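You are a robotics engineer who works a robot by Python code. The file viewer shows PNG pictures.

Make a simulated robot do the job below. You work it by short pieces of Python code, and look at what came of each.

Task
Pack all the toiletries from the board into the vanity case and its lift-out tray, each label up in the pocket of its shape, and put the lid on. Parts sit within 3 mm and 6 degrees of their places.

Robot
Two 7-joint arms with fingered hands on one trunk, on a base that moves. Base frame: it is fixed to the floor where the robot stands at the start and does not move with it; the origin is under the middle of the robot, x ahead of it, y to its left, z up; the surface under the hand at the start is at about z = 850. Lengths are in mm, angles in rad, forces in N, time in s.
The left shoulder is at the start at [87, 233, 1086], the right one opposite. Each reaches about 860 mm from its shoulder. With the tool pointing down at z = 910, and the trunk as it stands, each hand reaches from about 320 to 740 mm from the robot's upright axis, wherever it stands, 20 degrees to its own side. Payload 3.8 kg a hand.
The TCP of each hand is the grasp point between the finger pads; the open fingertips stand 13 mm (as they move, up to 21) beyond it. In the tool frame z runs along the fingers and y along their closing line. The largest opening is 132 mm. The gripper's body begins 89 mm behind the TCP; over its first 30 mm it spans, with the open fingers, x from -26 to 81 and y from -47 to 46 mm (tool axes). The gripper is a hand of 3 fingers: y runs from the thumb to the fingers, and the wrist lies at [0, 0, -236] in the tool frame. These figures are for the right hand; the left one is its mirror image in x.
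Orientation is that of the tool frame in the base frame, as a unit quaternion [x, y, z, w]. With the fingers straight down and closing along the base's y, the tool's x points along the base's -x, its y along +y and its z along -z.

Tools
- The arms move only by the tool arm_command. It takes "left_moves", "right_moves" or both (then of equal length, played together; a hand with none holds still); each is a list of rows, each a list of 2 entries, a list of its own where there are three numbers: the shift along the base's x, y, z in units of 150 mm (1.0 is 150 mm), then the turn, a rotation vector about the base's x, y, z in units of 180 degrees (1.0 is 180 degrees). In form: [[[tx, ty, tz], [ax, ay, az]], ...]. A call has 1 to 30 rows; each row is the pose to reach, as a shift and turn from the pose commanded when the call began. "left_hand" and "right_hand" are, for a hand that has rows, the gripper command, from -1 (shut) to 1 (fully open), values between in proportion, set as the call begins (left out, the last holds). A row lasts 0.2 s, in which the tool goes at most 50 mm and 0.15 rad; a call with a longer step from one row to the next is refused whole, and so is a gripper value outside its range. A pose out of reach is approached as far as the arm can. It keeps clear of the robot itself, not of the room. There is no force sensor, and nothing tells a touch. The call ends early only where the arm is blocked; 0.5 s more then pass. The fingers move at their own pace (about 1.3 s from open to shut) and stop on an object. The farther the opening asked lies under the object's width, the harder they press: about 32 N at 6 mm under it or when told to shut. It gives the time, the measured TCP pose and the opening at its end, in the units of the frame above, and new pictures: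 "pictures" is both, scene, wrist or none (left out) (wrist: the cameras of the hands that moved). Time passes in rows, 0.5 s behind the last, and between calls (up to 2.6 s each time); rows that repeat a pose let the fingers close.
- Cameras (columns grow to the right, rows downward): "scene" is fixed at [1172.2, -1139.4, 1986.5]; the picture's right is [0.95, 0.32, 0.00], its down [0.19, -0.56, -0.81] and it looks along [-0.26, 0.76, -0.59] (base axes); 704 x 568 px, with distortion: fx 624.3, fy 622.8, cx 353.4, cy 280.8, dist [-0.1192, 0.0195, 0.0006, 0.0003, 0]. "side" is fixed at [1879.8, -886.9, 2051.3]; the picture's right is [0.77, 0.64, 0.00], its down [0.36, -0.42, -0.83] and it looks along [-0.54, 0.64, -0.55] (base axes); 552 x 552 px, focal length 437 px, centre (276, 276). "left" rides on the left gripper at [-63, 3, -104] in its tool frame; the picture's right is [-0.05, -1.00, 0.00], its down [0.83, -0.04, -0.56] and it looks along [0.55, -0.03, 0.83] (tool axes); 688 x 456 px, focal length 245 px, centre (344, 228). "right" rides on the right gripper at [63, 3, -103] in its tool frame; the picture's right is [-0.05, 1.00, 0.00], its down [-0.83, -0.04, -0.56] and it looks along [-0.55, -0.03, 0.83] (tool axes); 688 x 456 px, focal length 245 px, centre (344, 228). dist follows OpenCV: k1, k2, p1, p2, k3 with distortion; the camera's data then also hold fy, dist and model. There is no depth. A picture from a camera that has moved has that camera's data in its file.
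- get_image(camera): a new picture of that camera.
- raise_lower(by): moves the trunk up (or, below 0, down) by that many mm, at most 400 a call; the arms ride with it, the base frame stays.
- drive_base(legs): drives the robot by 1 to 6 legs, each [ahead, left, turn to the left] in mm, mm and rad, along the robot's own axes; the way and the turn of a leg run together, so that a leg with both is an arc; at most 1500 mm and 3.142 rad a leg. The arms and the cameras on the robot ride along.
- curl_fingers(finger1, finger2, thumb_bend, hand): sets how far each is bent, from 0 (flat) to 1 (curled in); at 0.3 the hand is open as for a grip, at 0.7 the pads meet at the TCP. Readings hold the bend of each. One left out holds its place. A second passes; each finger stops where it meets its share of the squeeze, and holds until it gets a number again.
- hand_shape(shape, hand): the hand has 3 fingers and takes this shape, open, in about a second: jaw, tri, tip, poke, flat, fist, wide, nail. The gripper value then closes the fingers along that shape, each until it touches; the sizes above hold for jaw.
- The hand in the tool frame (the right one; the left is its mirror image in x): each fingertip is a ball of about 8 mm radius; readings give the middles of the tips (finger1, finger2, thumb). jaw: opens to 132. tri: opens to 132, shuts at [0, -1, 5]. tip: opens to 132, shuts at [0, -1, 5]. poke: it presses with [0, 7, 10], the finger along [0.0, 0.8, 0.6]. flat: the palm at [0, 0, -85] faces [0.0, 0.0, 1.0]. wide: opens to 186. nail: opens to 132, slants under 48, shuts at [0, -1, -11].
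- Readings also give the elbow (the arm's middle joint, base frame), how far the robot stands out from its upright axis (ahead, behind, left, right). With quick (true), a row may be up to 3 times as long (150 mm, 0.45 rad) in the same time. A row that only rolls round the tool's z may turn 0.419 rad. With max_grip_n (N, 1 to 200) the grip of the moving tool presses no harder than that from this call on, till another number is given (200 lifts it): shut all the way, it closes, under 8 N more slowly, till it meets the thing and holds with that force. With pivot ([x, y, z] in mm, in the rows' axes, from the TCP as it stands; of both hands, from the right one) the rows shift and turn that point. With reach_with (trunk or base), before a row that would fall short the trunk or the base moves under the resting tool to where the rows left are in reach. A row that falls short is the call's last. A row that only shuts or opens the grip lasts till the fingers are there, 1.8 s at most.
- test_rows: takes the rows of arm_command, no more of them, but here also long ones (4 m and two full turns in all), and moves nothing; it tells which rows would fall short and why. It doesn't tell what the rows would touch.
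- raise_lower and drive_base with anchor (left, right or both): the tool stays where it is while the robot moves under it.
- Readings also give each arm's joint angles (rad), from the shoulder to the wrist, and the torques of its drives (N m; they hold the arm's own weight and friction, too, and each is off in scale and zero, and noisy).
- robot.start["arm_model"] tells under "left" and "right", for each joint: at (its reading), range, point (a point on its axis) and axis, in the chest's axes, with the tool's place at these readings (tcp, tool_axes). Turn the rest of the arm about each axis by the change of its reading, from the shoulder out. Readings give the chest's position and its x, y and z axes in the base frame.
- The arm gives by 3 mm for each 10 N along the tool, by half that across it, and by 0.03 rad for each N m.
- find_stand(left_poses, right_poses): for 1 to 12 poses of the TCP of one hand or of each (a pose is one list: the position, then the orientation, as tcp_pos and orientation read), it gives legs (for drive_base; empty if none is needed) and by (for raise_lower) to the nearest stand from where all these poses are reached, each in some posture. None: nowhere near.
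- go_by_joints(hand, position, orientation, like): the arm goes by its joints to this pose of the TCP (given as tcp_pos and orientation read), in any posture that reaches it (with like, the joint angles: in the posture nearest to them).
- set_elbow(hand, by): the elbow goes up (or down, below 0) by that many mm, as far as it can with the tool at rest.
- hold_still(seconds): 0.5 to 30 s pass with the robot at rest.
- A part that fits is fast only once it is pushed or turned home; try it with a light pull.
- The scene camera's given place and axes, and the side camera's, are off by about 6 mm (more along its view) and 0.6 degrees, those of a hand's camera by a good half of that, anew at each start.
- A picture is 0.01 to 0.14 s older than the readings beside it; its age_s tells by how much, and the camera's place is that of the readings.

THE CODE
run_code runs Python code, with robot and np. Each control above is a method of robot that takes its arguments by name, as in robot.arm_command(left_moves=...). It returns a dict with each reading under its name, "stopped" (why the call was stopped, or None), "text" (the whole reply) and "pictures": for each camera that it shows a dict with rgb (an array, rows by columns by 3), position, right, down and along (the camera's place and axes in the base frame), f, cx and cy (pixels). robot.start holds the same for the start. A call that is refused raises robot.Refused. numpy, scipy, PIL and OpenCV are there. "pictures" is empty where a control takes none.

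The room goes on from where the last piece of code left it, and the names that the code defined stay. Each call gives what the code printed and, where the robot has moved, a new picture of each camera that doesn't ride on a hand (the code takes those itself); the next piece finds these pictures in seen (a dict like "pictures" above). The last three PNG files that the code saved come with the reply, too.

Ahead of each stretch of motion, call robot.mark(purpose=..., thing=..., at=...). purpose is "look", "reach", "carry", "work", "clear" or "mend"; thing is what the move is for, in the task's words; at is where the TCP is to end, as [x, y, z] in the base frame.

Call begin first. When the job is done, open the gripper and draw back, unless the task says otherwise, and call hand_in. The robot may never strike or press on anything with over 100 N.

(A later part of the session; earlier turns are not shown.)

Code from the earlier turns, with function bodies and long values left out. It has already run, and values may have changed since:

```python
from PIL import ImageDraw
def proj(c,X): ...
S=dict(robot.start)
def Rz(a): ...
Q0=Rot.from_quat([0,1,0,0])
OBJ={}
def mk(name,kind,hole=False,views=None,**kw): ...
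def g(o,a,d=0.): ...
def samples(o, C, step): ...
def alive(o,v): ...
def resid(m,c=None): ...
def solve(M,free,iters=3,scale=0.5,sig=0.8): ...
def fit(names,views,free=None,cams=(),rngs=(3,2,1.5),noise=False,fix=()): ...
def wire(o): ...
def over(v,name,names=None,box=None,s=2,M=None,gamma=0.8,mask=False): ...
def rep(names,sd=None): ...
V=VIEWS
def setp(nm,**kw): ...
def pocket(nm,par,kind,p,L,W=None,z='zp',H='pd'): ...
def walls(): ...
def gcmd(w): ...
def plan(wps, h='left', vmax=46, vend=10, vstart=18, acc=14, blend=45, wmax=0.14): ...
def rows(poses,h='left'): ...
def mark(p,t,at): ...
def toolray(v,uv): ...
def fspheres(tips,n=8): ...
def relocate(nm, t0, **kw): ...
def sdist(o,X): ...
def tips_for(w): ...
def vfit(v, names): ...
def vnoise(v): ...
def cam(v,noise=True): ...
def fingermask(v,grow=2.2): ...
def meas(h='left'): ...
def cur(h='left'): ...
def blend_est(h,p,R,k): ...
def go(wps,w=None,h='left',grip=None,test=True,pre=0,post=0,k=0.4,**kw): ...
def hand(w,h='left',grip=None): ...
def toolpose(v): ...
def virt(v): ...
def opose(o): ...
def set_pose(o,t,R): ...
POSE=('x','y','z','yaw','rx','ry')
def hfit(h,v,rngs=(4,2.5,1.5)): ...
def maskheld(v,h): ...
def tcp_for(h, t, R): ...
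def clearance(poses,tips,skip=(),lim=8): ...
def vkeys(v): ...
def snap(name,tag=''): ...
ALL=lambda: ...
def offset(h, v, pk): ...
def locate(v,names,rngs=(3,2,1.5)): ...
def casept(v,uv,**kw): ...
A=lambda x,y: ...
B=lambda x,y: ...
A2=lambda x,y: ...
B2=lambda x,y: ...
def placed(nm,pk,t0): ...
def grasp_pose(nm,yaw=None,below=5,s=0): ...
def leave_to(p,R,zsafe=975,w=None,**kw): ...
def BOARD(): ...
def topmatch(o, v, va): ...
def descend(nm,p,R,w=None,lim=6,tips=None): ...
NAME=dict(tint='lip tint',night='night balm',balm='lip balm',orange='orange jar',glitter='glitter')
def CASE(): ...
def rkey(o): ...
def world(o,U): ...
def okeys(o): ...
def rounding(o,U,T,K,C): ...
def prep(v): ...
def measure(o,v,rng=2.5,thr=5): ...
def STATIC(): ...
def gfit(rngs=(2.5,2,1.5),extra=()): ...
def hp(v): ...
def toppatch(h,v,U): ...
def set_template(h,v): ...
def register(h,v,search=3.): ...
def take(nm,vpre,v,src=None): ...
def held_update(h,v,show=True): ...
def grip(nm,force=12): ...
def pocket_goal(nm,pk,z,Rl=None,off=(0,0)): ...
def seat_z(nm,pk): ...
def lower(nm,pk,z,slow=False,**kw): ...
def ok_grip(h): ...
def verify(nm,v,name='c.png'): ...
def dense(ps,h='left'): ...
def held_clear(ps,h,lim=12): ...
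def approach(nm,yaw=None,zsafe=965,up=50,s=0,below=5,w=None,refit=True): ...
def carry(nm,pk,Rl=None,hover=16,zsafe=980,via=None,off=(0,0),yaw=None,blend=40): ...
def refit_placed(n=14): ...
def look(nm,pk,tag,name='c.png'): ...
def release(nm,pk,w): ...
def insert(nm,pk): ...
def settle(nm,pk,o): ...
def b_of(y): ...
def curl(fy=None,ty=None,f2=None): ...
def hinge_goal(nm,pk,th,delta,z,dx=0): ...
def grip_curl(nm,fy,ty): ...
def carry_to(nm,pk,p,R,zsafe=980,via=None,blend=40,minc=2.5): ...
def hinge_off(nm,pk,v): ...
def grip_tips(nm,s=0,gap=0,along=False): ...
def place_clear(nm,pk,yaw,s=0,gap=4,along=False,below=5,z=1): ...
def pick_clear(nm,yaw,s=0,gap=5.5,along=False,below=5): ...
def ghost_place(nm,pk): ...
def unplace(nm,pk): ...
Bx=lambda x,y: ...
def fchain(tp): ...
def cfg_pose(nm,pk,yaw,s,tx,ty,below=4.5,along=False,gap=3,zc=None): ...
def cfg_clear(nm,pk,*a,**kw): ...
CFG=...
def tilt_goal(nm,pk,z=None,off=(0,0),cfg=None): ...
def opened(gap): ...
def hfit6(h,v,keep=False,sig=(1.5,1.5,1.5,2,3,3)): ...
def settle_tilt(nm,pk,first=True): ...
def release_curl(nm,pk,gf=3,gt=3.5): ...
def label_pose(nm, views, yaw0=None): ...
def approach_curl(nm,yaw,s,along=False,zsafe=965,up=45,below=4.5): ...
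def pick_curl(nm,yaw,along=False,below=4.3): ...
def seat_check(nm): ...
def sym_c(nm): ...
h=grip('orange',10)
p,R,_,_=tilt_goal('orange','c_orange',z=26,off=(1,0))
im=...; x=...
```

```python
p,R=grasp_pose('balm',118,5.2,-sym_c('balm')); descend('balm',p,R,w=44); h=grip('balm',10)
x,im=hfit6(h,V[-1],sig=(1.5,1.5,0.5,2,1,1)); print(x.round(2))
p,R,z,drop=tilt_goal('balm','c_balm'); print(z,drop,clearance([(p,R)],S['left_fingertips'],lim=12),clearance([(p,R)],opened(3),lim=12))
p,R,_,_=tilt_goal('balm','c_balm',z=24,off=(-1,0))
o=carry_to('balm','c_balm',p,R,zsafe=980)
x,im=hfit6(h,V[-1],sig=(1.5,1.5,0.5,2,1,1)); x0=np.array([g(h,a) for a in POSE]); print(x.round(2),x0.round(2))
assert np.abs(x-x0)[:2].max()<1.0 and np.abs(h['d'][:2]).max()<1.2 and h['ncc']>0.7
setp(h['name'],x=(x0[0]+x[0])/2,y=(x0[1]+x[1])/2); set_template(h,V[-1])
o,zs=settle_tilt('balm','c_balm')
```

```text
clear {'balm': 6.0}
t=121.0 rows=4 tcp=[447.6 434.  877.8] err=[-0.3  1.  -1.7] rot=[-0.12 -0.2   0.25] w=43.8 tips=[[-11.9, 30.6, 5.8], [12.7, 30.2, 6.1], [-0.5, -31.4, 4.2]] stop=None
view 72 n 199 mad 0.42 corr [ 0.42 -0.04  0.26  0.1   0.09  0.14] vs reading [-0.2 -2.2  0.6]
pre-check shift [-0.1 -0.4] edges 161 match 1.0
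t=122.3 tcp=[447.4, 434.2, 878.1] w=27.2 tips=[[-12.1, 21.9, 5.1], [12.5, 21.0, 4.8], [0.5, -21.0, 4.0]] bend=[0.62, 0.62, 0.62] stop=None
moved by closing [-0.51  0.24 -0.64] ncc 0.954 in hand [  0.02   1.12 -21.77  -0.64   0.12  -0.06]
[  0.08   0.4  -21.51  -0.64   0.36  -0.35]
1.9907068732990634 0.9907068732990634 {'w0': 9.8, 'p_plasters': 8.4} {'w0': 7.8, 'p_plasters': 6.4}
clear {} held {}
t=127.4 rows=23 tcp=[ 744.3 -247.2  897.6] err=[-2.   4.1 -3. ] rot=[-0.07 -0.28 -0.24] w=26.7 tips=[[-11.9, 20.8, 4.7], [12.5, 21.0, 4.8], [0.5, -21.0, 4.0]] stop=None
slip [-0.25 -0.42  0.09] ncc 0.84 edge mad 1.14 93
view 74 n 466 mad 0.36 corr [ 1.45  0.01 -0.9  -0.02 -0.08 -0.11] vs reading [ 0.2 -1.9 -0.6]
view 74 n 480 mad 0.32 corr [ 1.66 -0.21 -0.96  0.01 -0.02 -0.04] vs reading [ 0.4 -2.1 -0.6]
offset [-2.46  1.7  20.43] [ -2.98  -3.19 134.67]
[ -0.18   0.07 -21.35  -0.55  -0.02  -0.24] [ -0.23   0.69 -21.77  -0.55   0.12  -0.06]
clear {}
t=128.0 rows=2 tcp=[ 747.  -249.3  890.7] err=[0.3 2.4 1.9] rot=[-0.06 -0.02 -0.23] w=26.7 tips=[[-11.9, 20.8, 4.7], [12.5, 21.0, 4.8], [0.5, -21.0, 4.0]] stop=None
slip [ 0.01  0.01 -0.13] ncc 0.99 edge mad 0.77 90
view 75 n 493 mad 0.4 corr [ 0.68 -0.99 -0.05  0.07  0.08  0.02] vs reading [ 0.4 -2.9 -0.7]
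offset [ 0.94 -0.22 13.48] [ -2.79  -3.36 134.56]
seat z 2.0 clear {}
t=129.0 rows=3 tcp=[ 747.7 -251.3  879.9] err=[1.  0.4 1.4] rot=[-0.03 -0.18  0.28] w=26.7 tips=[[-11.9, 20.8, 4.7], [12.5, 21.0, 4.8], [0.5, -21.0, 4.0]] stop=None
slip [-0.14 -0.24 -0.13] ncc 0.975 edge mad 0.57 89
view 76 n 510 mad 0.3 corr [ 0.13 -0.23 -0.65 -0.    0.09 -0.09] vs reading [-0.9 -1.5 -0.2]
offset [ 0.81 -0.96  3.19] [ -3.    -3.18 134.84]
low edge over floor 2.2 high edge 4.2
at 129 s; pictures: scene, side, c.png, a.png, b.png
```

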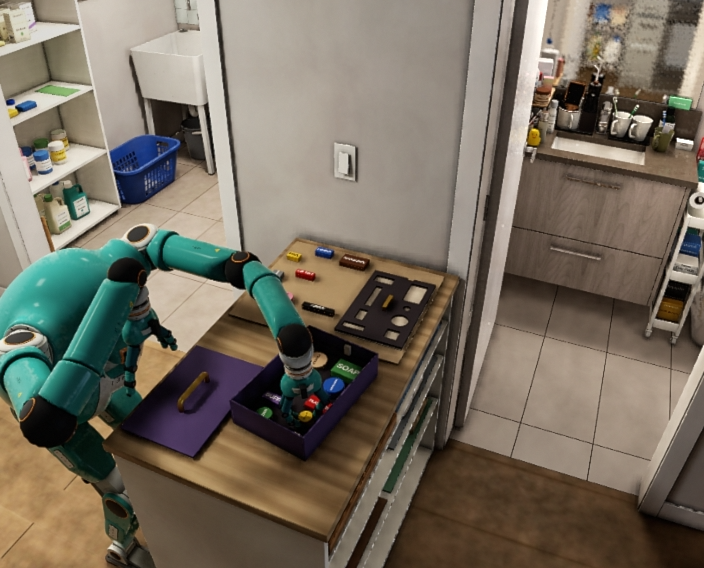

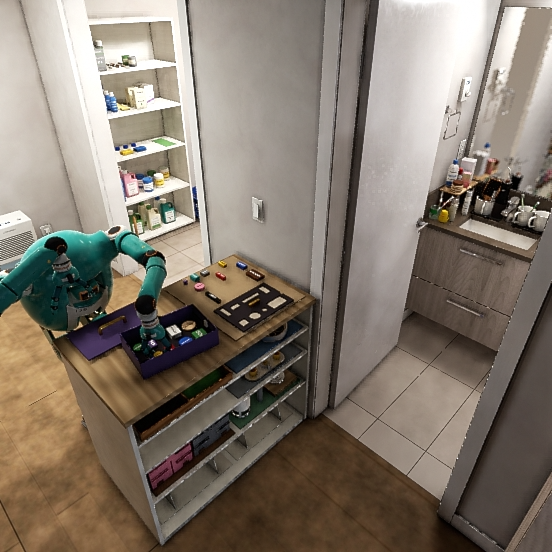

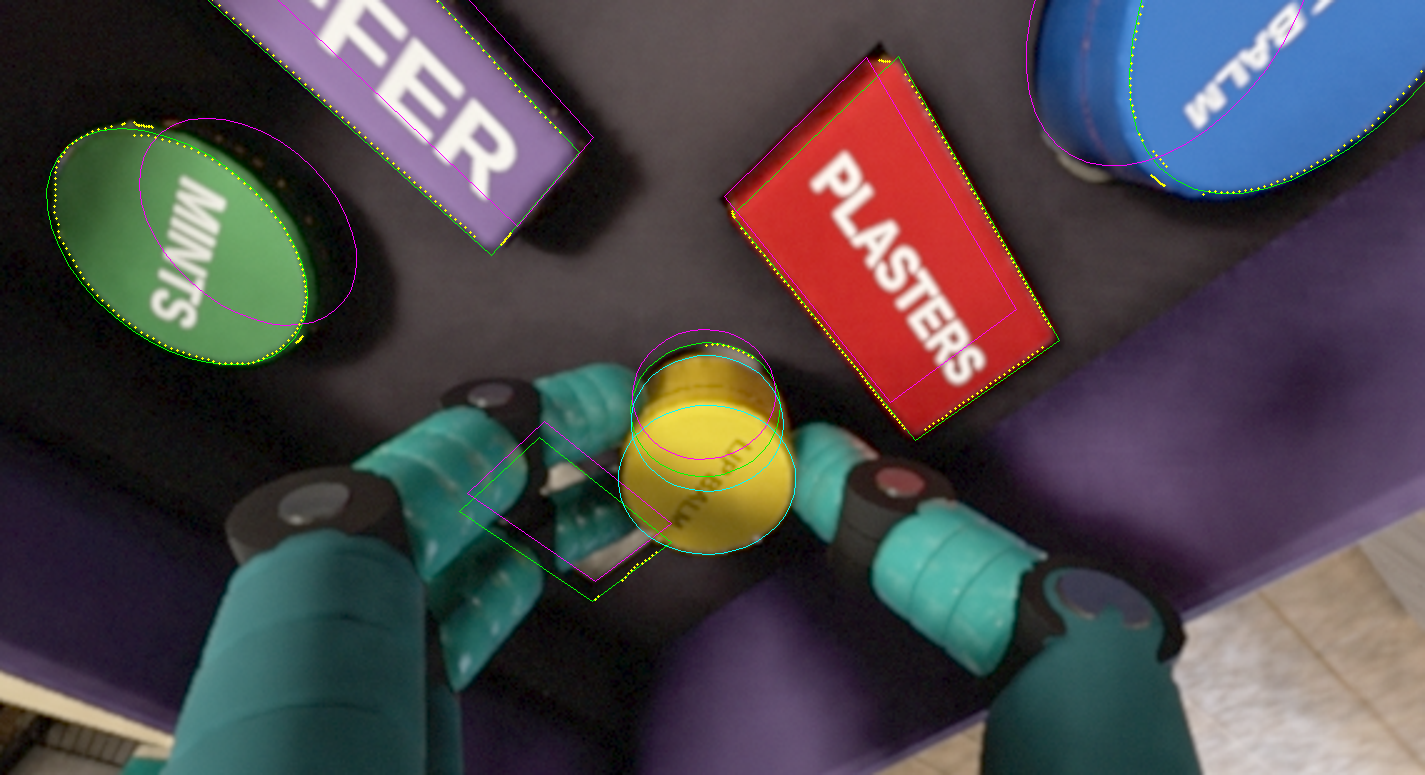

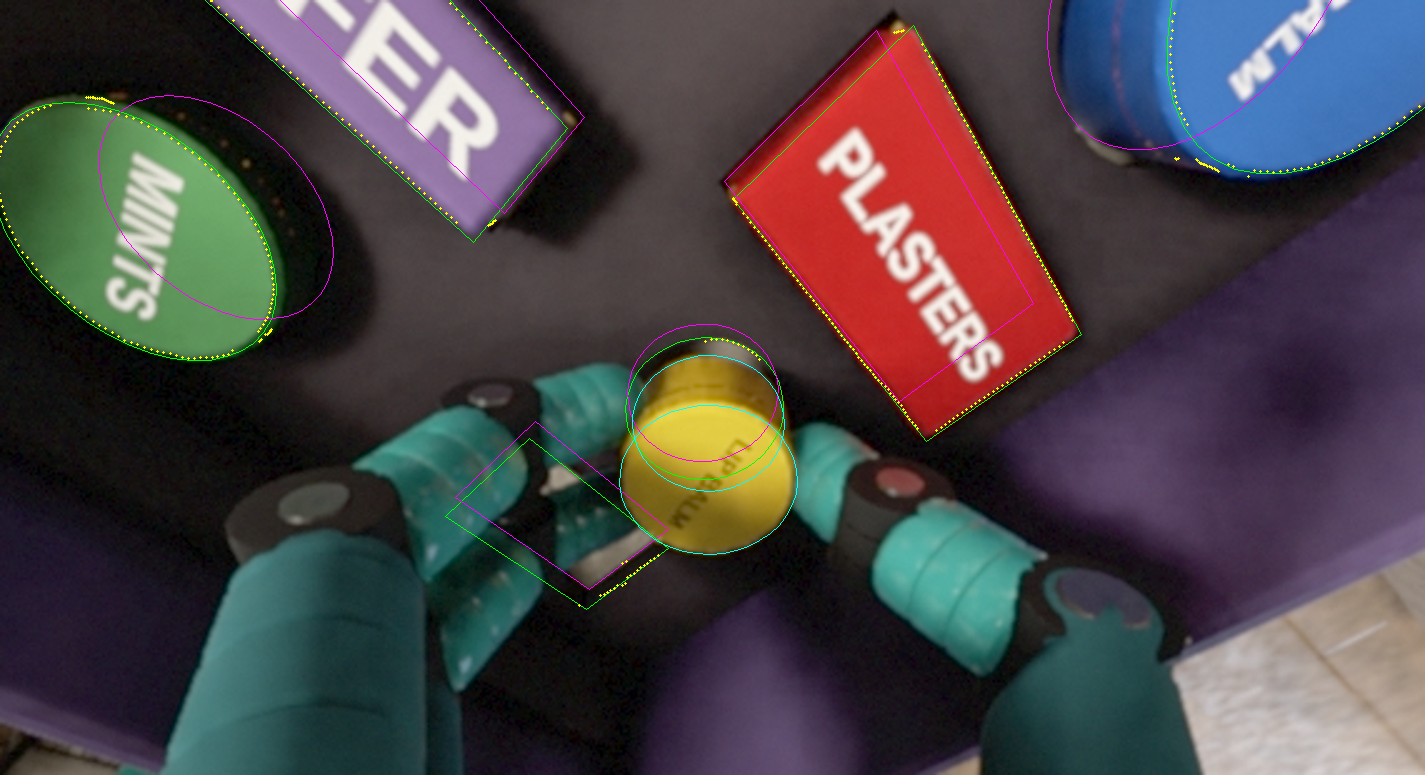

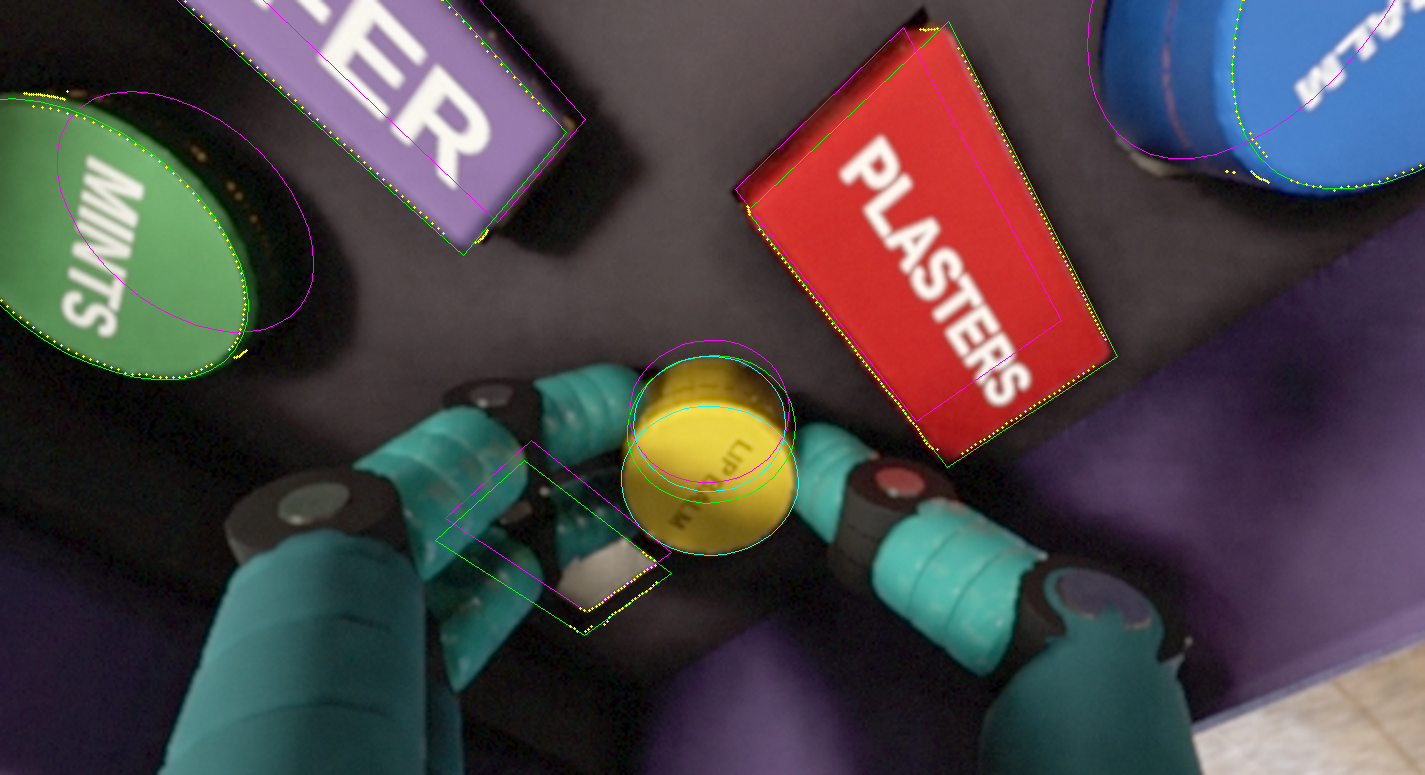

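```python
release_curl('balm','c_balm',3,3); seat_check('balm')
setp('floss',L=43.6,W=30)
approach_curl('floss',86.1,-19,along=True,zsafe=970)
def in_hand_now(nm,v):
    pt,Rt=toolpose(v); return (Rt*Q0.inv()).inv().apply(opose(OBJ[nm])[0]-pt)
tp_=S['left_fingertips']; c=((tp_[0][1]+tp_[1][1])/2+tp_[2][1])/2
p,R=grasp_pose('floss',86.1,5.5,-c); descend('floss',p,R); print(c,in_hand_now('floss',V[-1]))
```

```text
t=130.3 tcp=[746.3, -250.9, 879.5] w=37.4 tips=[[-11.7, 25.2, 5.1], [12.4, 24.3, 5.3], [0.6, -26.5, 4.6]] bend=[0.6, 0.6, 0.59] stop=None
view 77 n 506 mad 0.21 corr [-0.95 -0.57 -1.27 -0.11  0.16 -0.  ] vs reading [ 0.1 -2.2  0.7]
seated? balm top off [ 1.3 -0.2 -2.1] yaw/tilt [ 0.  -2.8  3.1] edges 95
balm seated fit [-0.5  0.7  0. ] ncc 0.899 | free [ 0.5 -0.8 -2.1 -0.5 -1.9  0.4] ncc 0.908
clear {}
t=134.3 rows=18 tcp=[410.1 201.5 926. ] err=[-1.   0.6  0.2] rot=[-0.01 -0.16  0.01] w=37.9 tips=[[-12.4, 23.8, 4.8], [12.1, 26.6, 4.6], [-0.5, -28.0, 4.4]] stop=None
t=135.5 tcp=[410.1, 201.5, 926.0] w=57.6 tips=[[-12.4, 17.4, 5.3], [11.7, 17.0, 4.5], [0.1, -55.1, 3.9]] bend=[0.65, 0.65, 0.44] stop=None
view 78 n 569 mad 0.32 corr [-0.43  0.45  0.38  0.08  0.02  0.08] vs reading [ 0.1 -0.1 -0.7]
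floss     x=430.1 y=199.6 z=856.6 yaw=-3.9 L=43.1 W=29.6 H=24.1
view 78 n 562 mad 0.29 corr [-0.57  0.5   0.22  0.05 -0.02  0.09] vs reading [-0.  -0.1 -0.8]
clear {}
t=136.6 rows=4 tcp=[412.9 203.5 880.7] err=[1.7 2.6 0.9] rot=[-0.01 -0.16  0.01] w=59.4 tips=[[-12.4, 17.4, 5.3], [11.7, 17.0, 4.5], [0.2, -57.0, 3.8]] stop=None
view 79 n 392 mad 0.26 corr [-0.18  0.73  0.17  0.15  0.14 -0.03] vs reading [-0.6 -0.9 -0.1]
pre-check shift [ 0.  -0.1  0.1] edges 143 match 1.03
-18.950000000000003 [ -1.83238586 -17.96323247 -23.9400311 ]
at 137 s; pictures: scene, side, c.png, a.png
```

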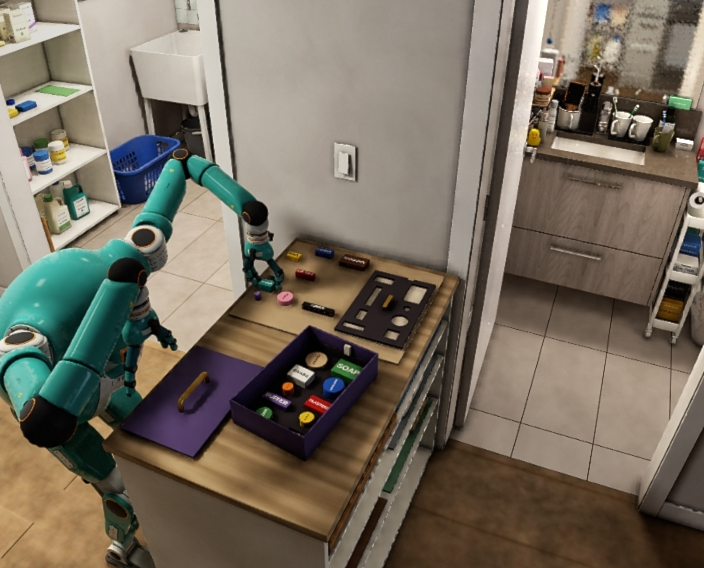

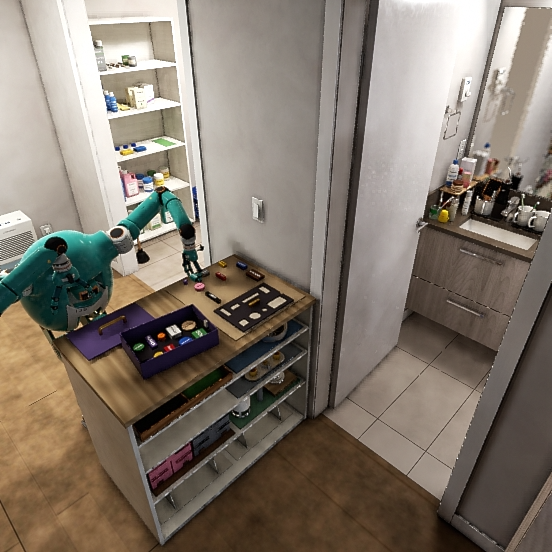

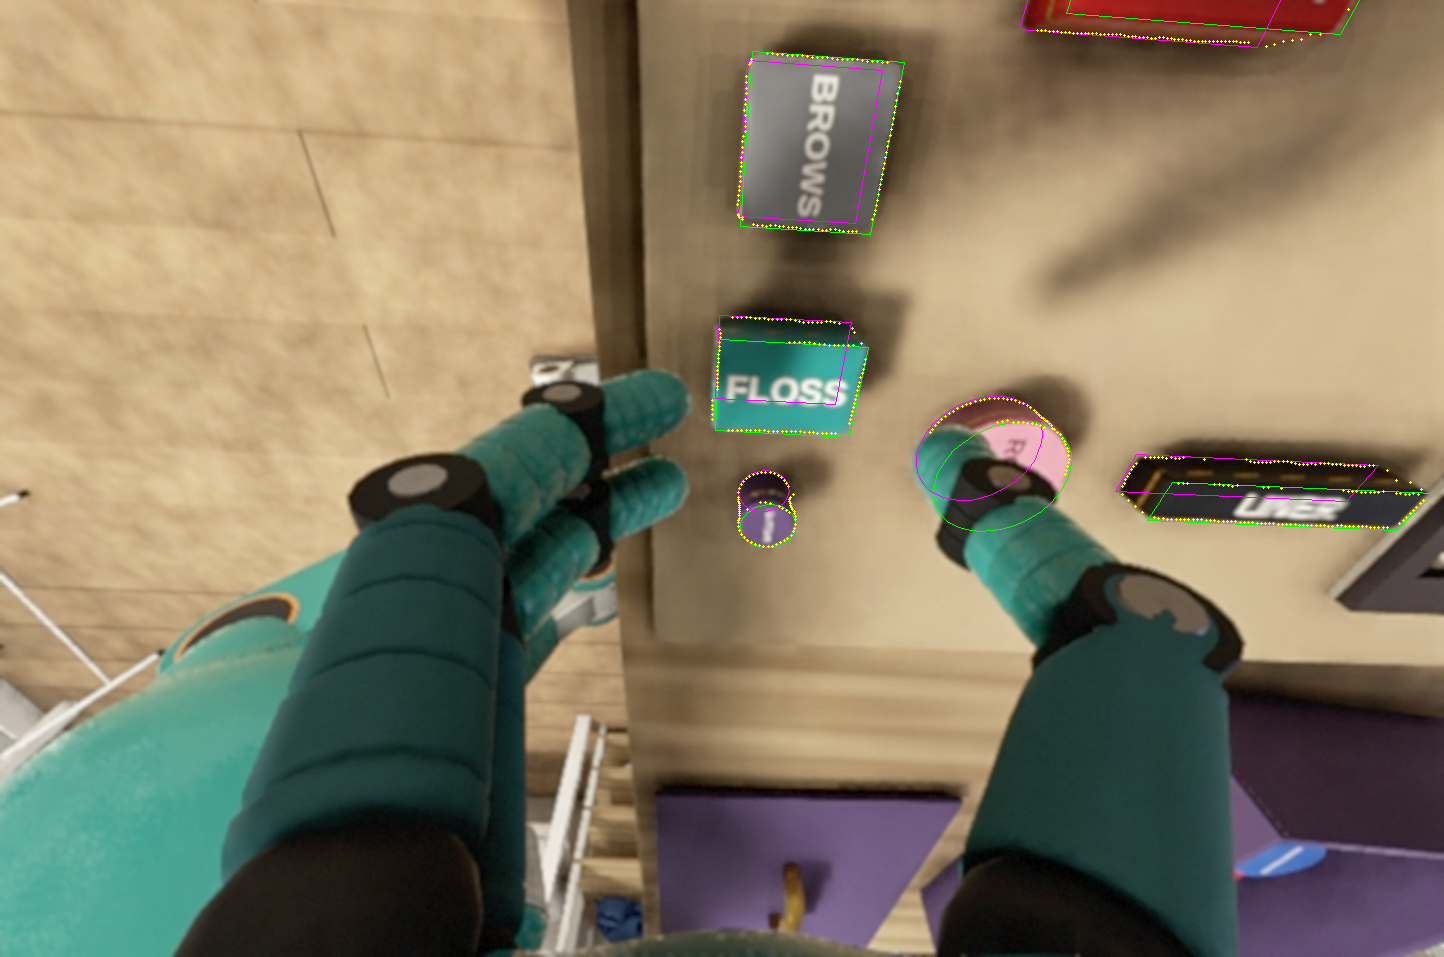

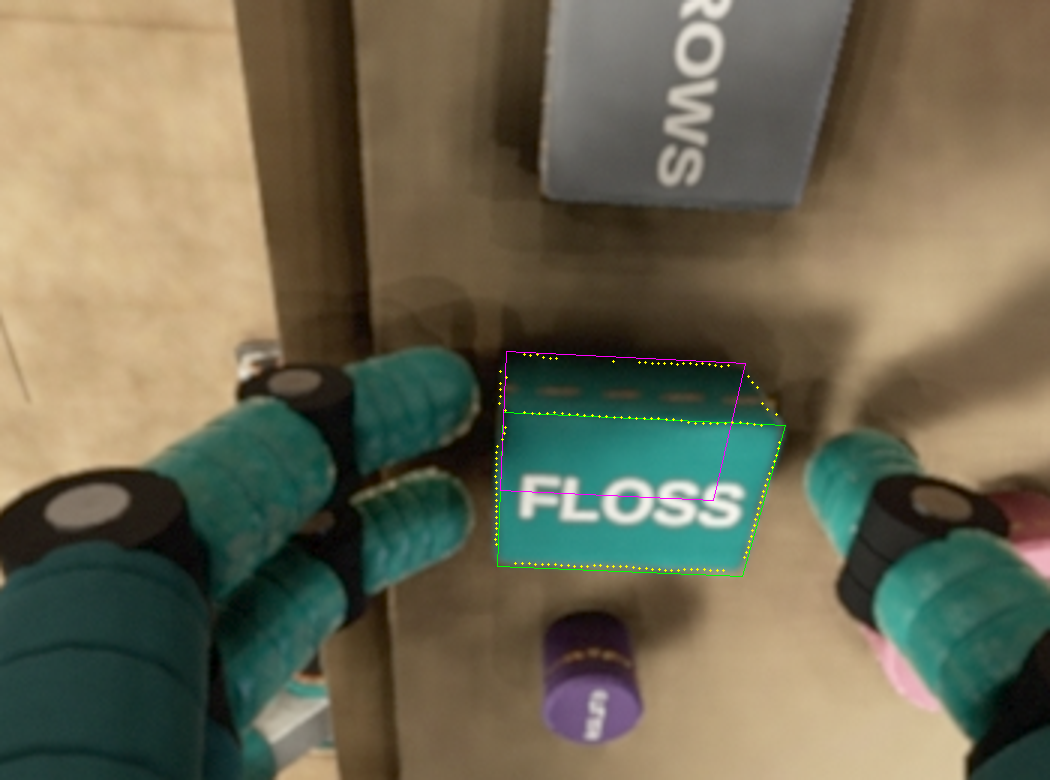

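```python
def tipover(v,name,box=(290,160,480,270),s=7.5,objs=()):
    vv=virt(v); c=cam(vv); im=over(v,None,names=list(objs),box=box,s=s,gamma=0.7); d=ImageDraw.Draw(im)
    for tp in v['tips']:
        X=Q0.apply(tp); dd=X-c['position']; dd/=np.linalg.norm(dd); a=np.cross(dd,[0,0,1]); a/=np.linalg.norm(a); b=np.cross(dd,a); th=np.linspace(0,6.283,50)
        uv=(proj(c,X+8*(np.outer(np.cos(th),a)+np.outer(np.sin(th),b)))-box[:2])*s; d.line([tuple(p) for p in uv],fill=(255,0,0))
    im.save(name)
tipover(V[79],'a.png',objs=['floss']); tipover(V[71],'b.png',box=(240,160,430,270)); tipover(V[57],'c.png',box=(220,160,410,270))
```

```text
at 137 s; pictures: a.png, b.png, c.png
```

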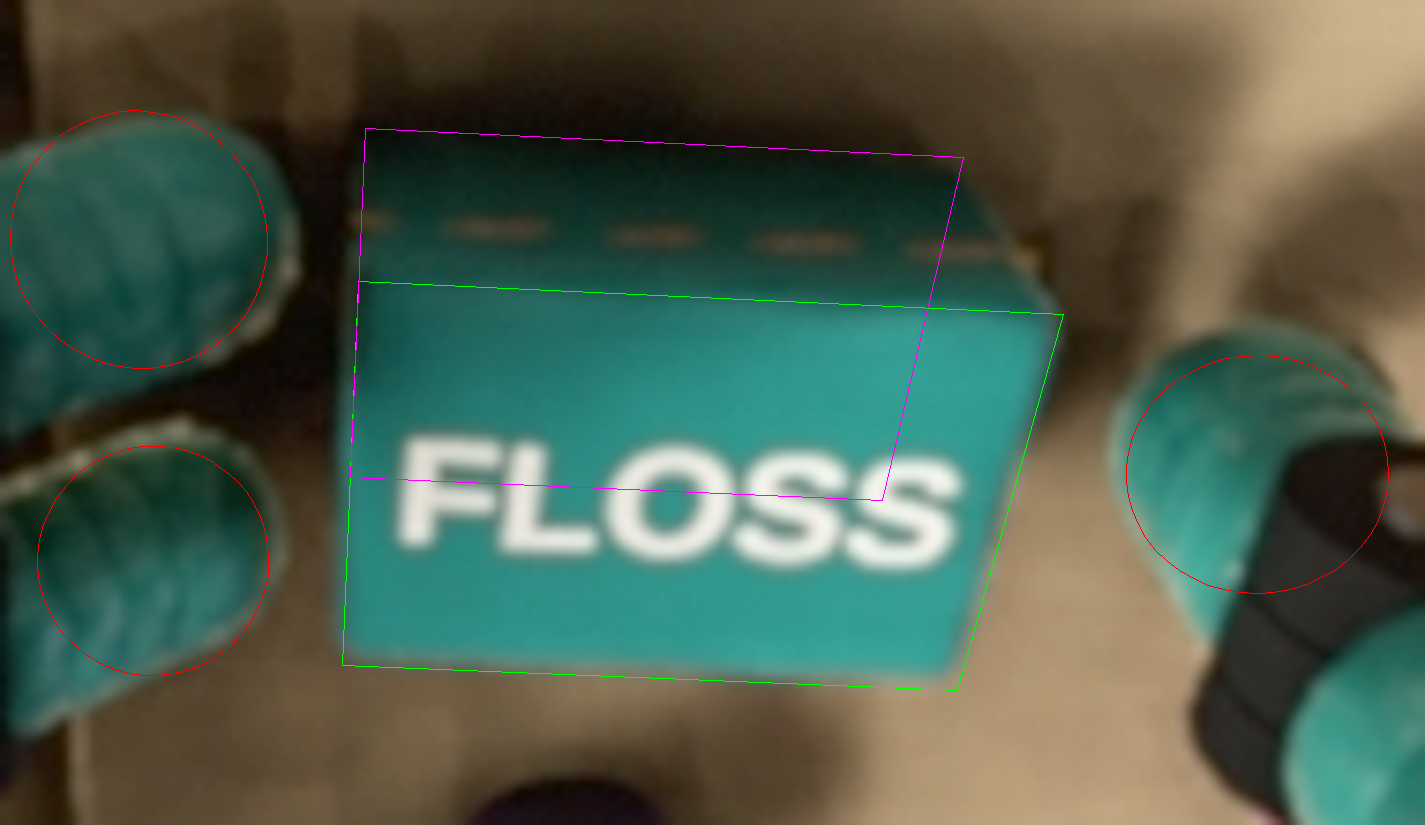

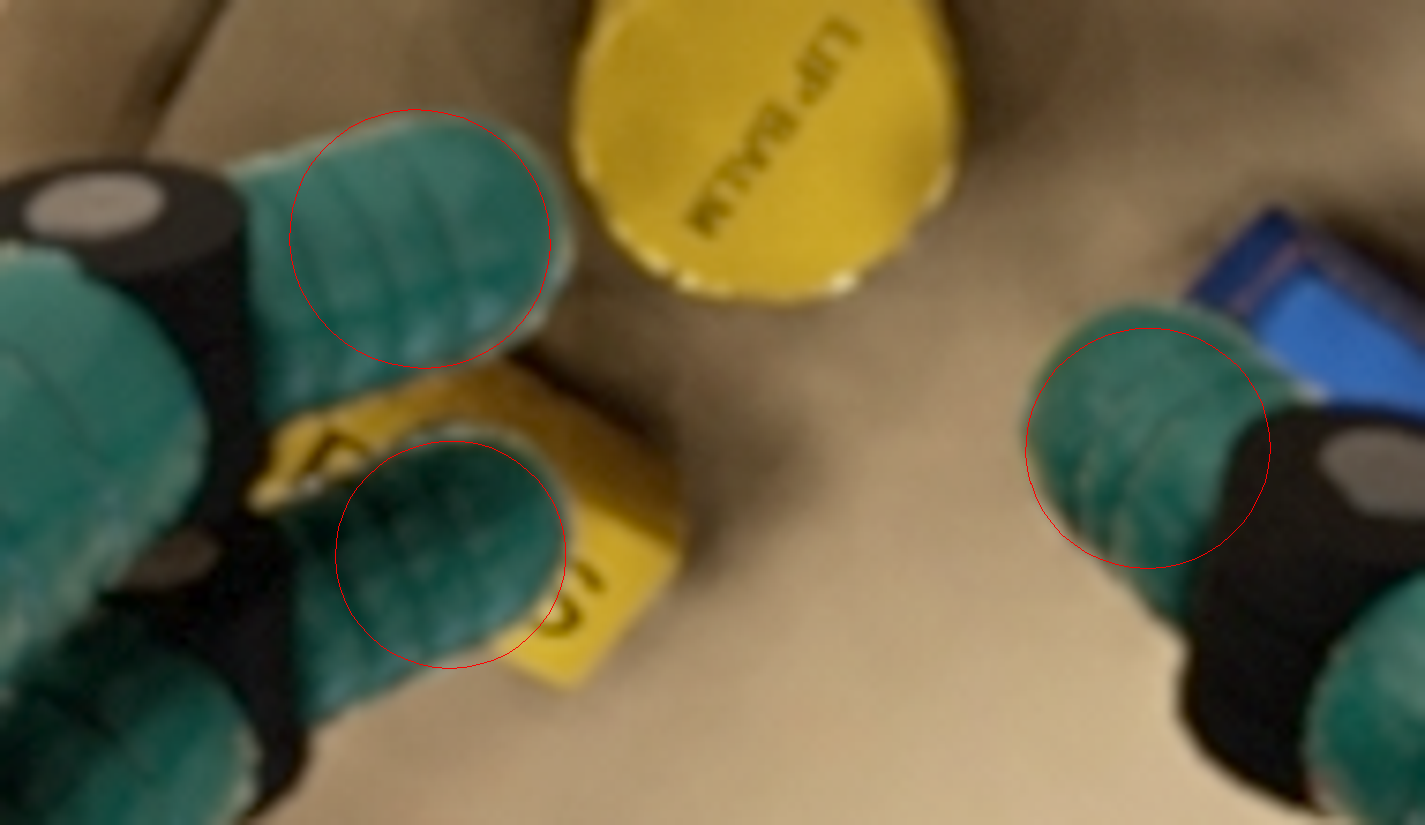

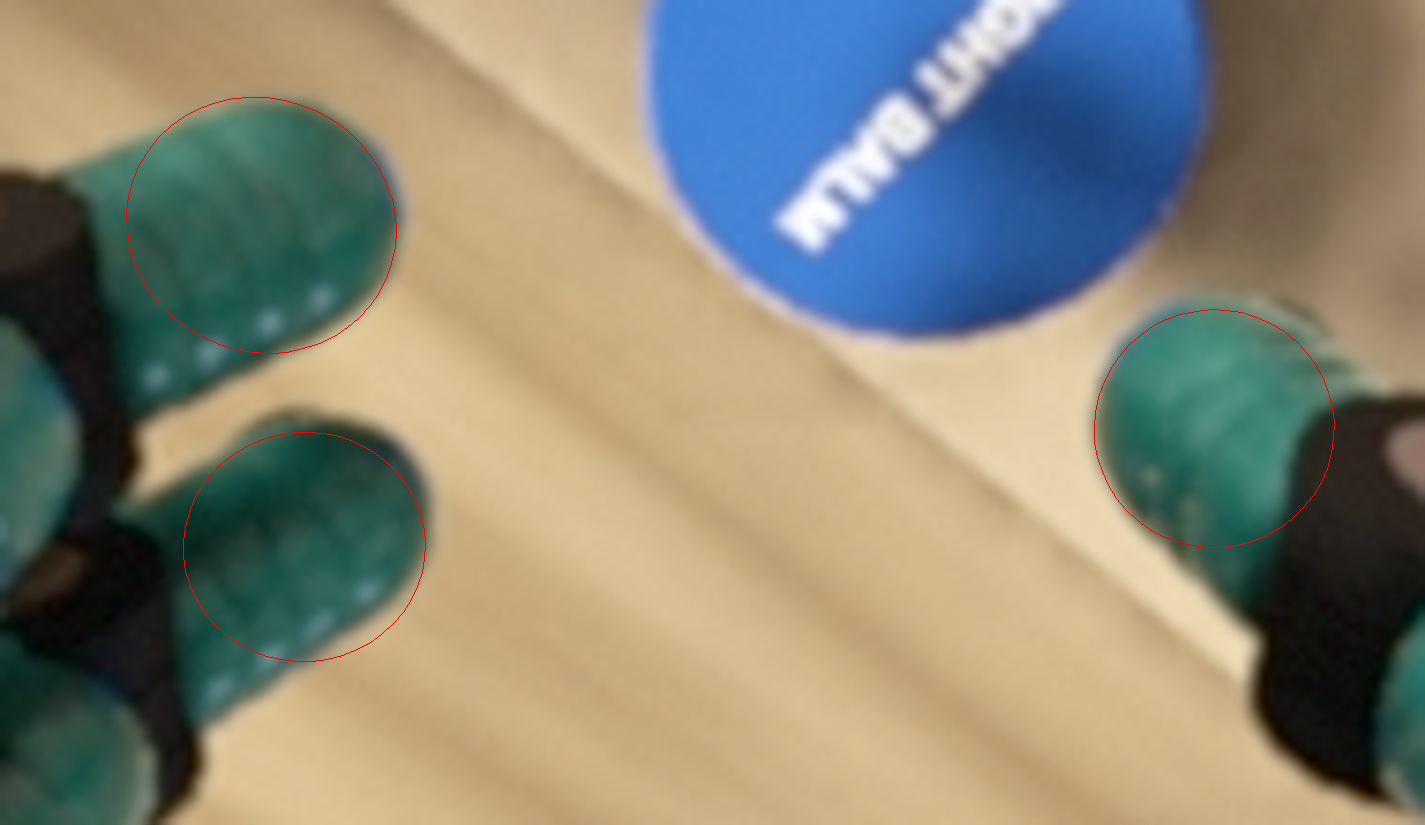

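```python
p0,R0=cur(); p=p0+(R0*Q0.inv()).apply([-2.3,0,-0.7])
mark('reach','floss',p); go([(p,R0)],vmax=5,vend=4,vstart=6)
v=snap('left','pre floss'); locate(v,BOARD()); ih=in_hand_now('floss',v); print(ih)
assert abs(ih[0])<1.5
h=grip_curl('floss',ih[1]+29.8-7,-(ih[1]-29.8+8))
x,im=hfit6(h,V[-1],sig=(1.5,1.5,0.5,2,1,1)); print(x.round(2))
p,R,z,drop=tilt_goal('floss','c_floss'); print(z,drop,clearance([(p,R)],S['left_fingertips'],lim=12),clearance([(p,R)],opened(3),lim=12))
```

```text
t=137.4 rows=1 tcp=[412.4 200.3 878.7] err=[ 0.3 -0.  -1.1] rot=[-0.39  0.19  0.09] w=59.4 tips=[[-12.4, 17.4, 5.3], [11.7, 17.0, 4.5], [0.2, -57.0, 3.8]] stop=None
view 80 n 470 mad 0.31 corr [ 0.41 -0.59  1.3  -0.1  -0.14  0.26] vs reading [-1.  -0.5  0.4]
[  1.1229166  -18.69464066 -22.4239748 ]
t=138.6 tcp=[412.5, 200.3, 878.6] w=42.7 tips=[[-12.0, 11.9, 5.0], [11.4, 11.5, 5.0], [-0.4, -45.4, 3.3]] bend=[0.68, 0.68, 0.49] stop=None
moved by closing [-0.32  0.96 -1.26] ncc 0.986 in hand [  0.8  -17.3  -22.42 -91.48  -0.09  -0.17]
[  0.63 -17.91 -22.38 -91.51  -0.16  -0.18]
2.1270047996397325 1.1270047996397323 {'w0': 5.8, 'w3': 7.8, 'wl1': 3.2} {'w0': 5.0, 'w3': 7.7, 'wl1': 3.2}
at 139 s; pictures: scene, side, b.png
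```

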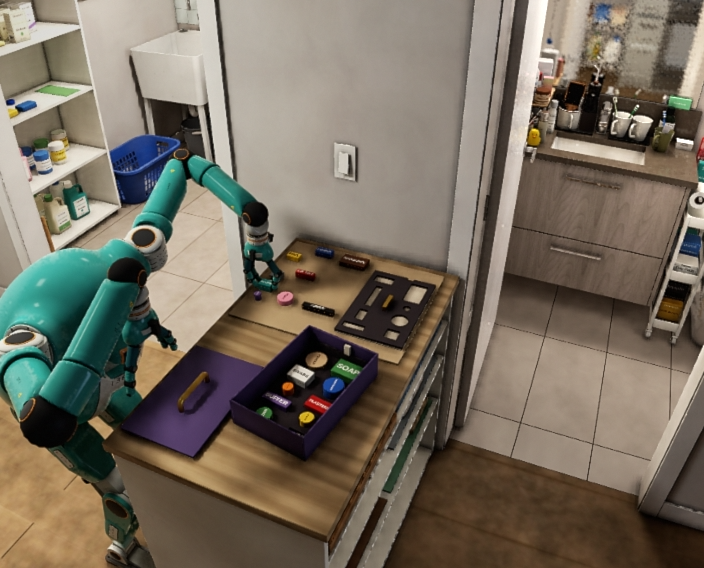

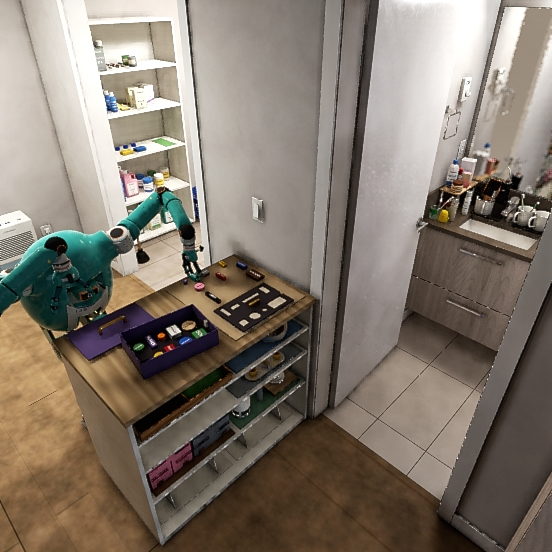

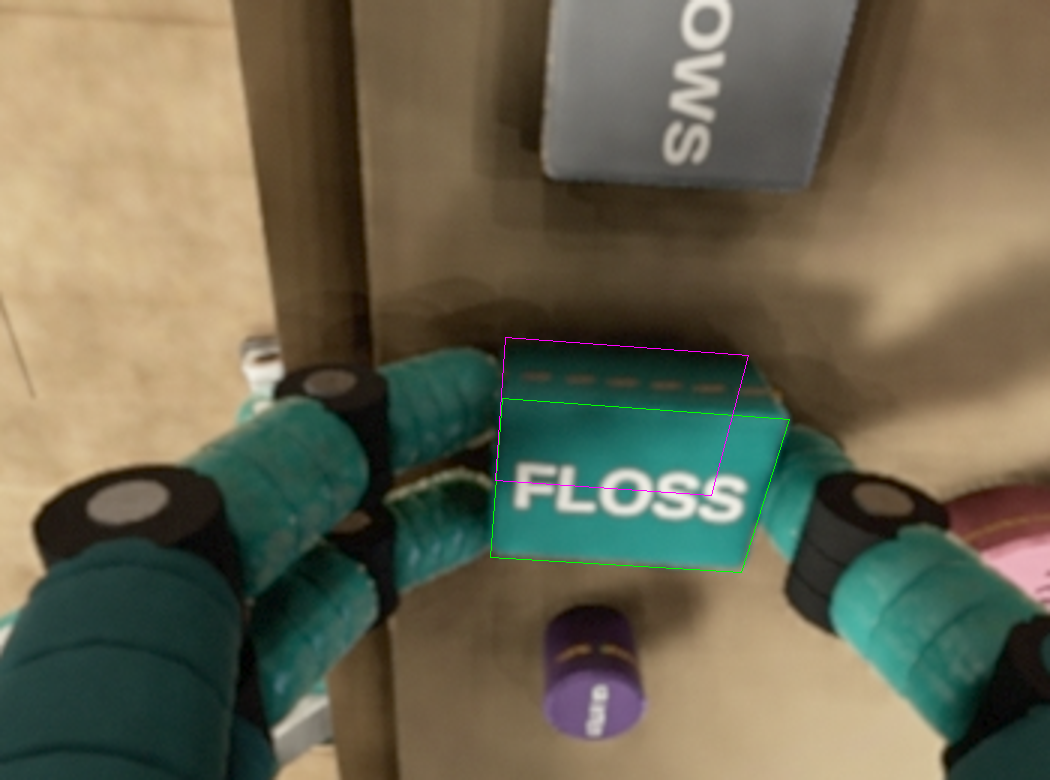

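```python
CFG['floss']=(90,-19,-3,-3); setp('h_floss',y=-17.55,x=0.7)
p,R,z,drop=tilt_goal('floss','c_floss'); print(z,drop,clearance([(p,R)],S['left_fingertips'],lim=12),clearance([(p,R)],opened(3),lim=12))
p,R,_,_=tilt_goal('floss','c_floss',z=28,off=(-1.5,2))
o=carry_to('floss','c_floss',p,R,zsafe=978)
x,im=hfit6(h,V[-1],sig=(1.5,1.5,0.5,2,1,1)); x0=np.array([g(h,a) for a in POSE]); print(x.round(2),x0.round(2))
assert np.abs(x-x0)[:2].max()<1.0 and np.abs(h['d'][:2]).max()<1.5 and h['ncc']>0.85
set_template(h,V[-1])
o,zs=settle_tilt('floss','c_floss')
```

```text
2.593097178714208 1.593097178714208 {'w0': 6.1, 'w3': 10.8, 'wl1': 5.2} {'w0': 5.3, 'w3': 10.8, 'wl1': 5.2}
clear {'w0': 9.6} held {}
t=142.8 rows=19 tcp=[ 719.4 -295.5  904. ] err=[ 1.9 -1.3 -0.3] rot=[ 0.34 -0.05 -0.12] w=42.3 tips=[[-12.0, 11.9, 5.0], [11.4, 11.5, 5.0], [-0.1, -43.9, 4.4]] stop=None
slip [ 0.3   0.59 -0.02] ncc 0.976 edge mad 1.04 112
view 82 n 420 mad 0.34 corr [-1.03 -0.37 -0.07  0.05 -0.03 -0.09] vs reading [-1.4 -1.7 -0.9]
view 82 n 412 mad 0.25 corr [-1.09 -0.24 -0.19  0.01 -0.08  0.03] vs reading [-1.5 -1.6 -1. ]
offset [-1.09 -0.34 26.66] [-2.66 -3.03 -0.14]
[  0.72 -18.13 -22.01 -92.06   0.09  -0.47] [  1.   -16.96 -22.42 -91.49  -0.09  -0.17]
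Traceback (most recent call last):
  File "code66", line 7, in <module>
    assert np.abs(x-x0)[:2].max()<1.0 and np.abs(h['d'][:2]).max()<1.5 and h['ncc']>0.85
           ^^^^^^^^^^^^^^^^^^^^^^^^^^^^^^^^^^^^^^^^^^^^^^^^^^^^^^^^^^^^^^^^^^^^^^^^^^^^^
AssertionError
at 143 s; pictures: scene, side, c.png
```

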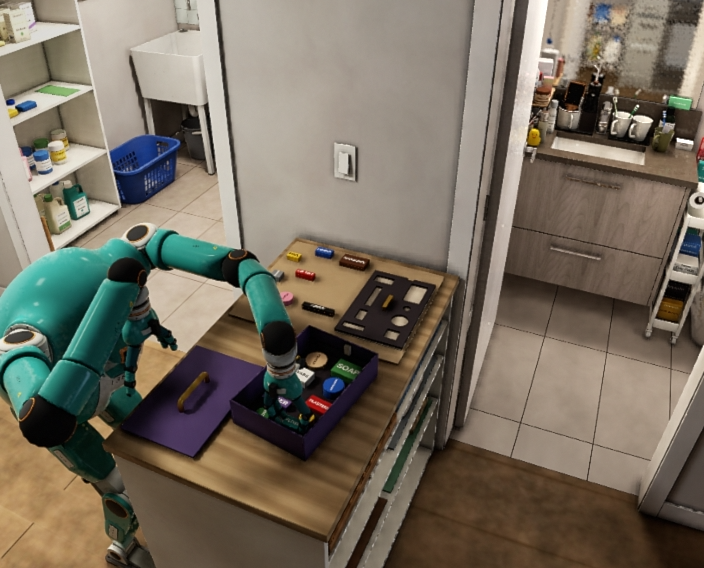

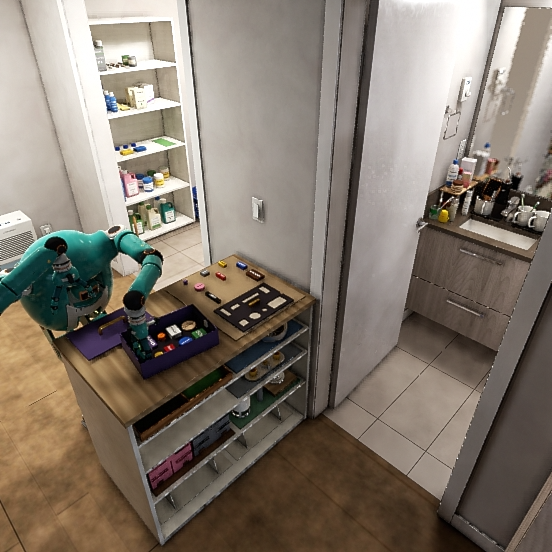

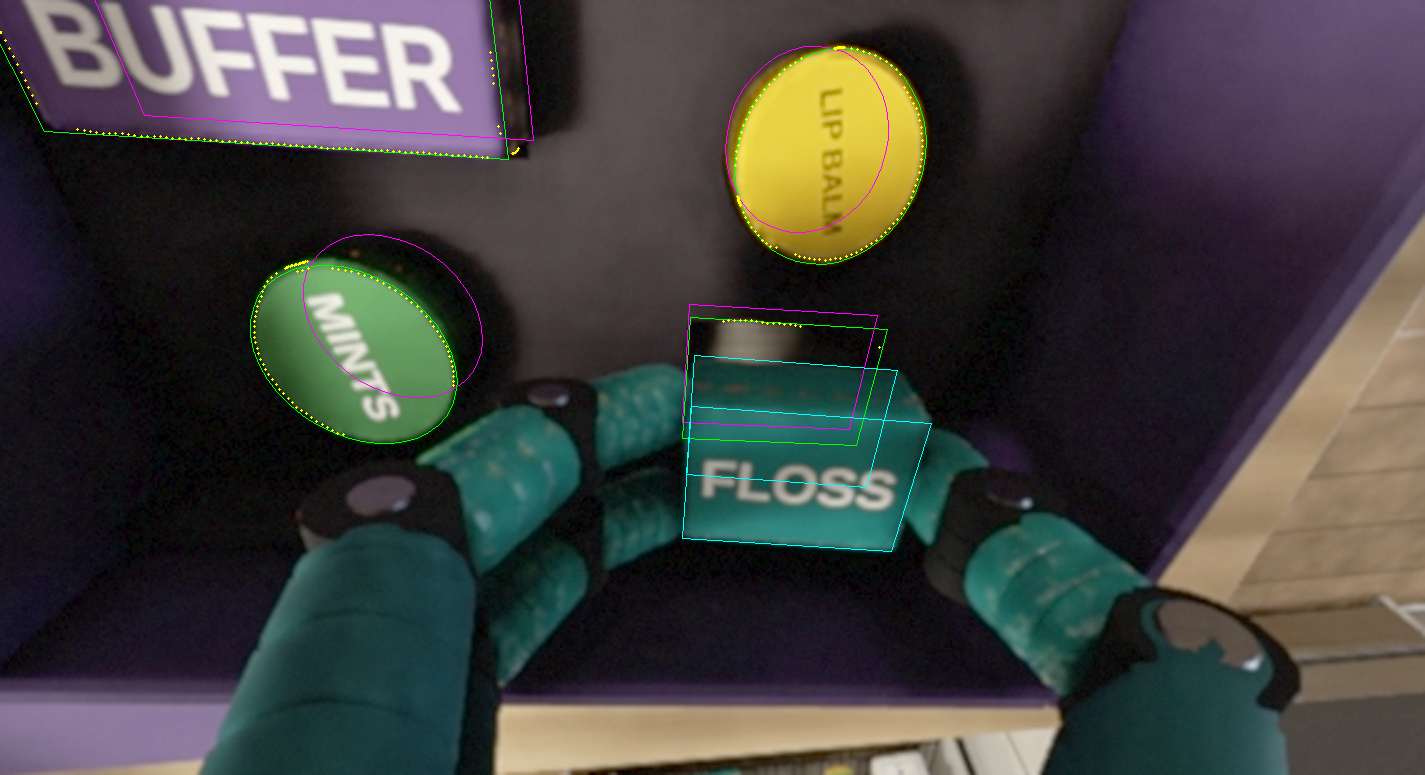

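```python
import inspect
h=OBJ['h_floss']
print({k:round(g(h,k),2) for k in h['k']})
setp('h_floss',y=-17.3,x=0.9); set_template(h,V[-1])
o,zs=settle_tilt('floss','c_floss')
```

```text
{'x': 1.0, 'y': -16.96, 'z': -22.42, 'yaw': -91.49, 'rx': -0.09, 'ry': -0.17, 'L': np.float64(43.07), 'H': np.float64(24.1), 'W': np.float64(29.61)}
clear {'wl1': 5.4}
t=143.6 rows=3 tcp=[ 720.9 -295.   889.8] err=[2.  1.9 0.5] rot=[ 0.27  0.04 -0.14] w=42.3 tips=[[-12.0, 11.9, 5.0], [11.4, 11.5, 5.0], [-0.1, -43.9, 4.4]] stop=None
slip [ 0. -0. -0.] ncc 0.997 edge mad 0.99 82
view 83 n 404 mad 0.26 corr [-0.04  0.3  -0.17  0.03 -0.18  0.09] vs reading [-1.4 -0.9 -0.5]
offset [ 0.55  1.06 13.04] [-2.71 -3.13 -0.12]
seat z 2.6 clear {'wl1': 5.0}
t=144.7 rows=3 tcp=[ 719.1 -295.9  882.4] err=[0.2 1.  3.5] rot=[-0.36  0.26 -0.16] w=42.7 tips=[[-11.5, 10.6, 4.1], [12.8, 11.0, 5.1], [0.4, -45.1, 4.5]] stop=None
slip [-0.06 -0.55  0.19] ncc 0.995 edge mad 0.96 65
view 84 n 355 mad 0.27 corr [ 1.27 -0.03 -0.19  0.01 -0.11  0.05] vs reading [-1.1 -1.2 -2.2]
offset [-0.12 -0.72  3.94] [-3.44 -3.02  0.07]
low edge over floor 2.3 high edge 5.5
at 145 s; pictures: scene, side, a.png, b.png
```

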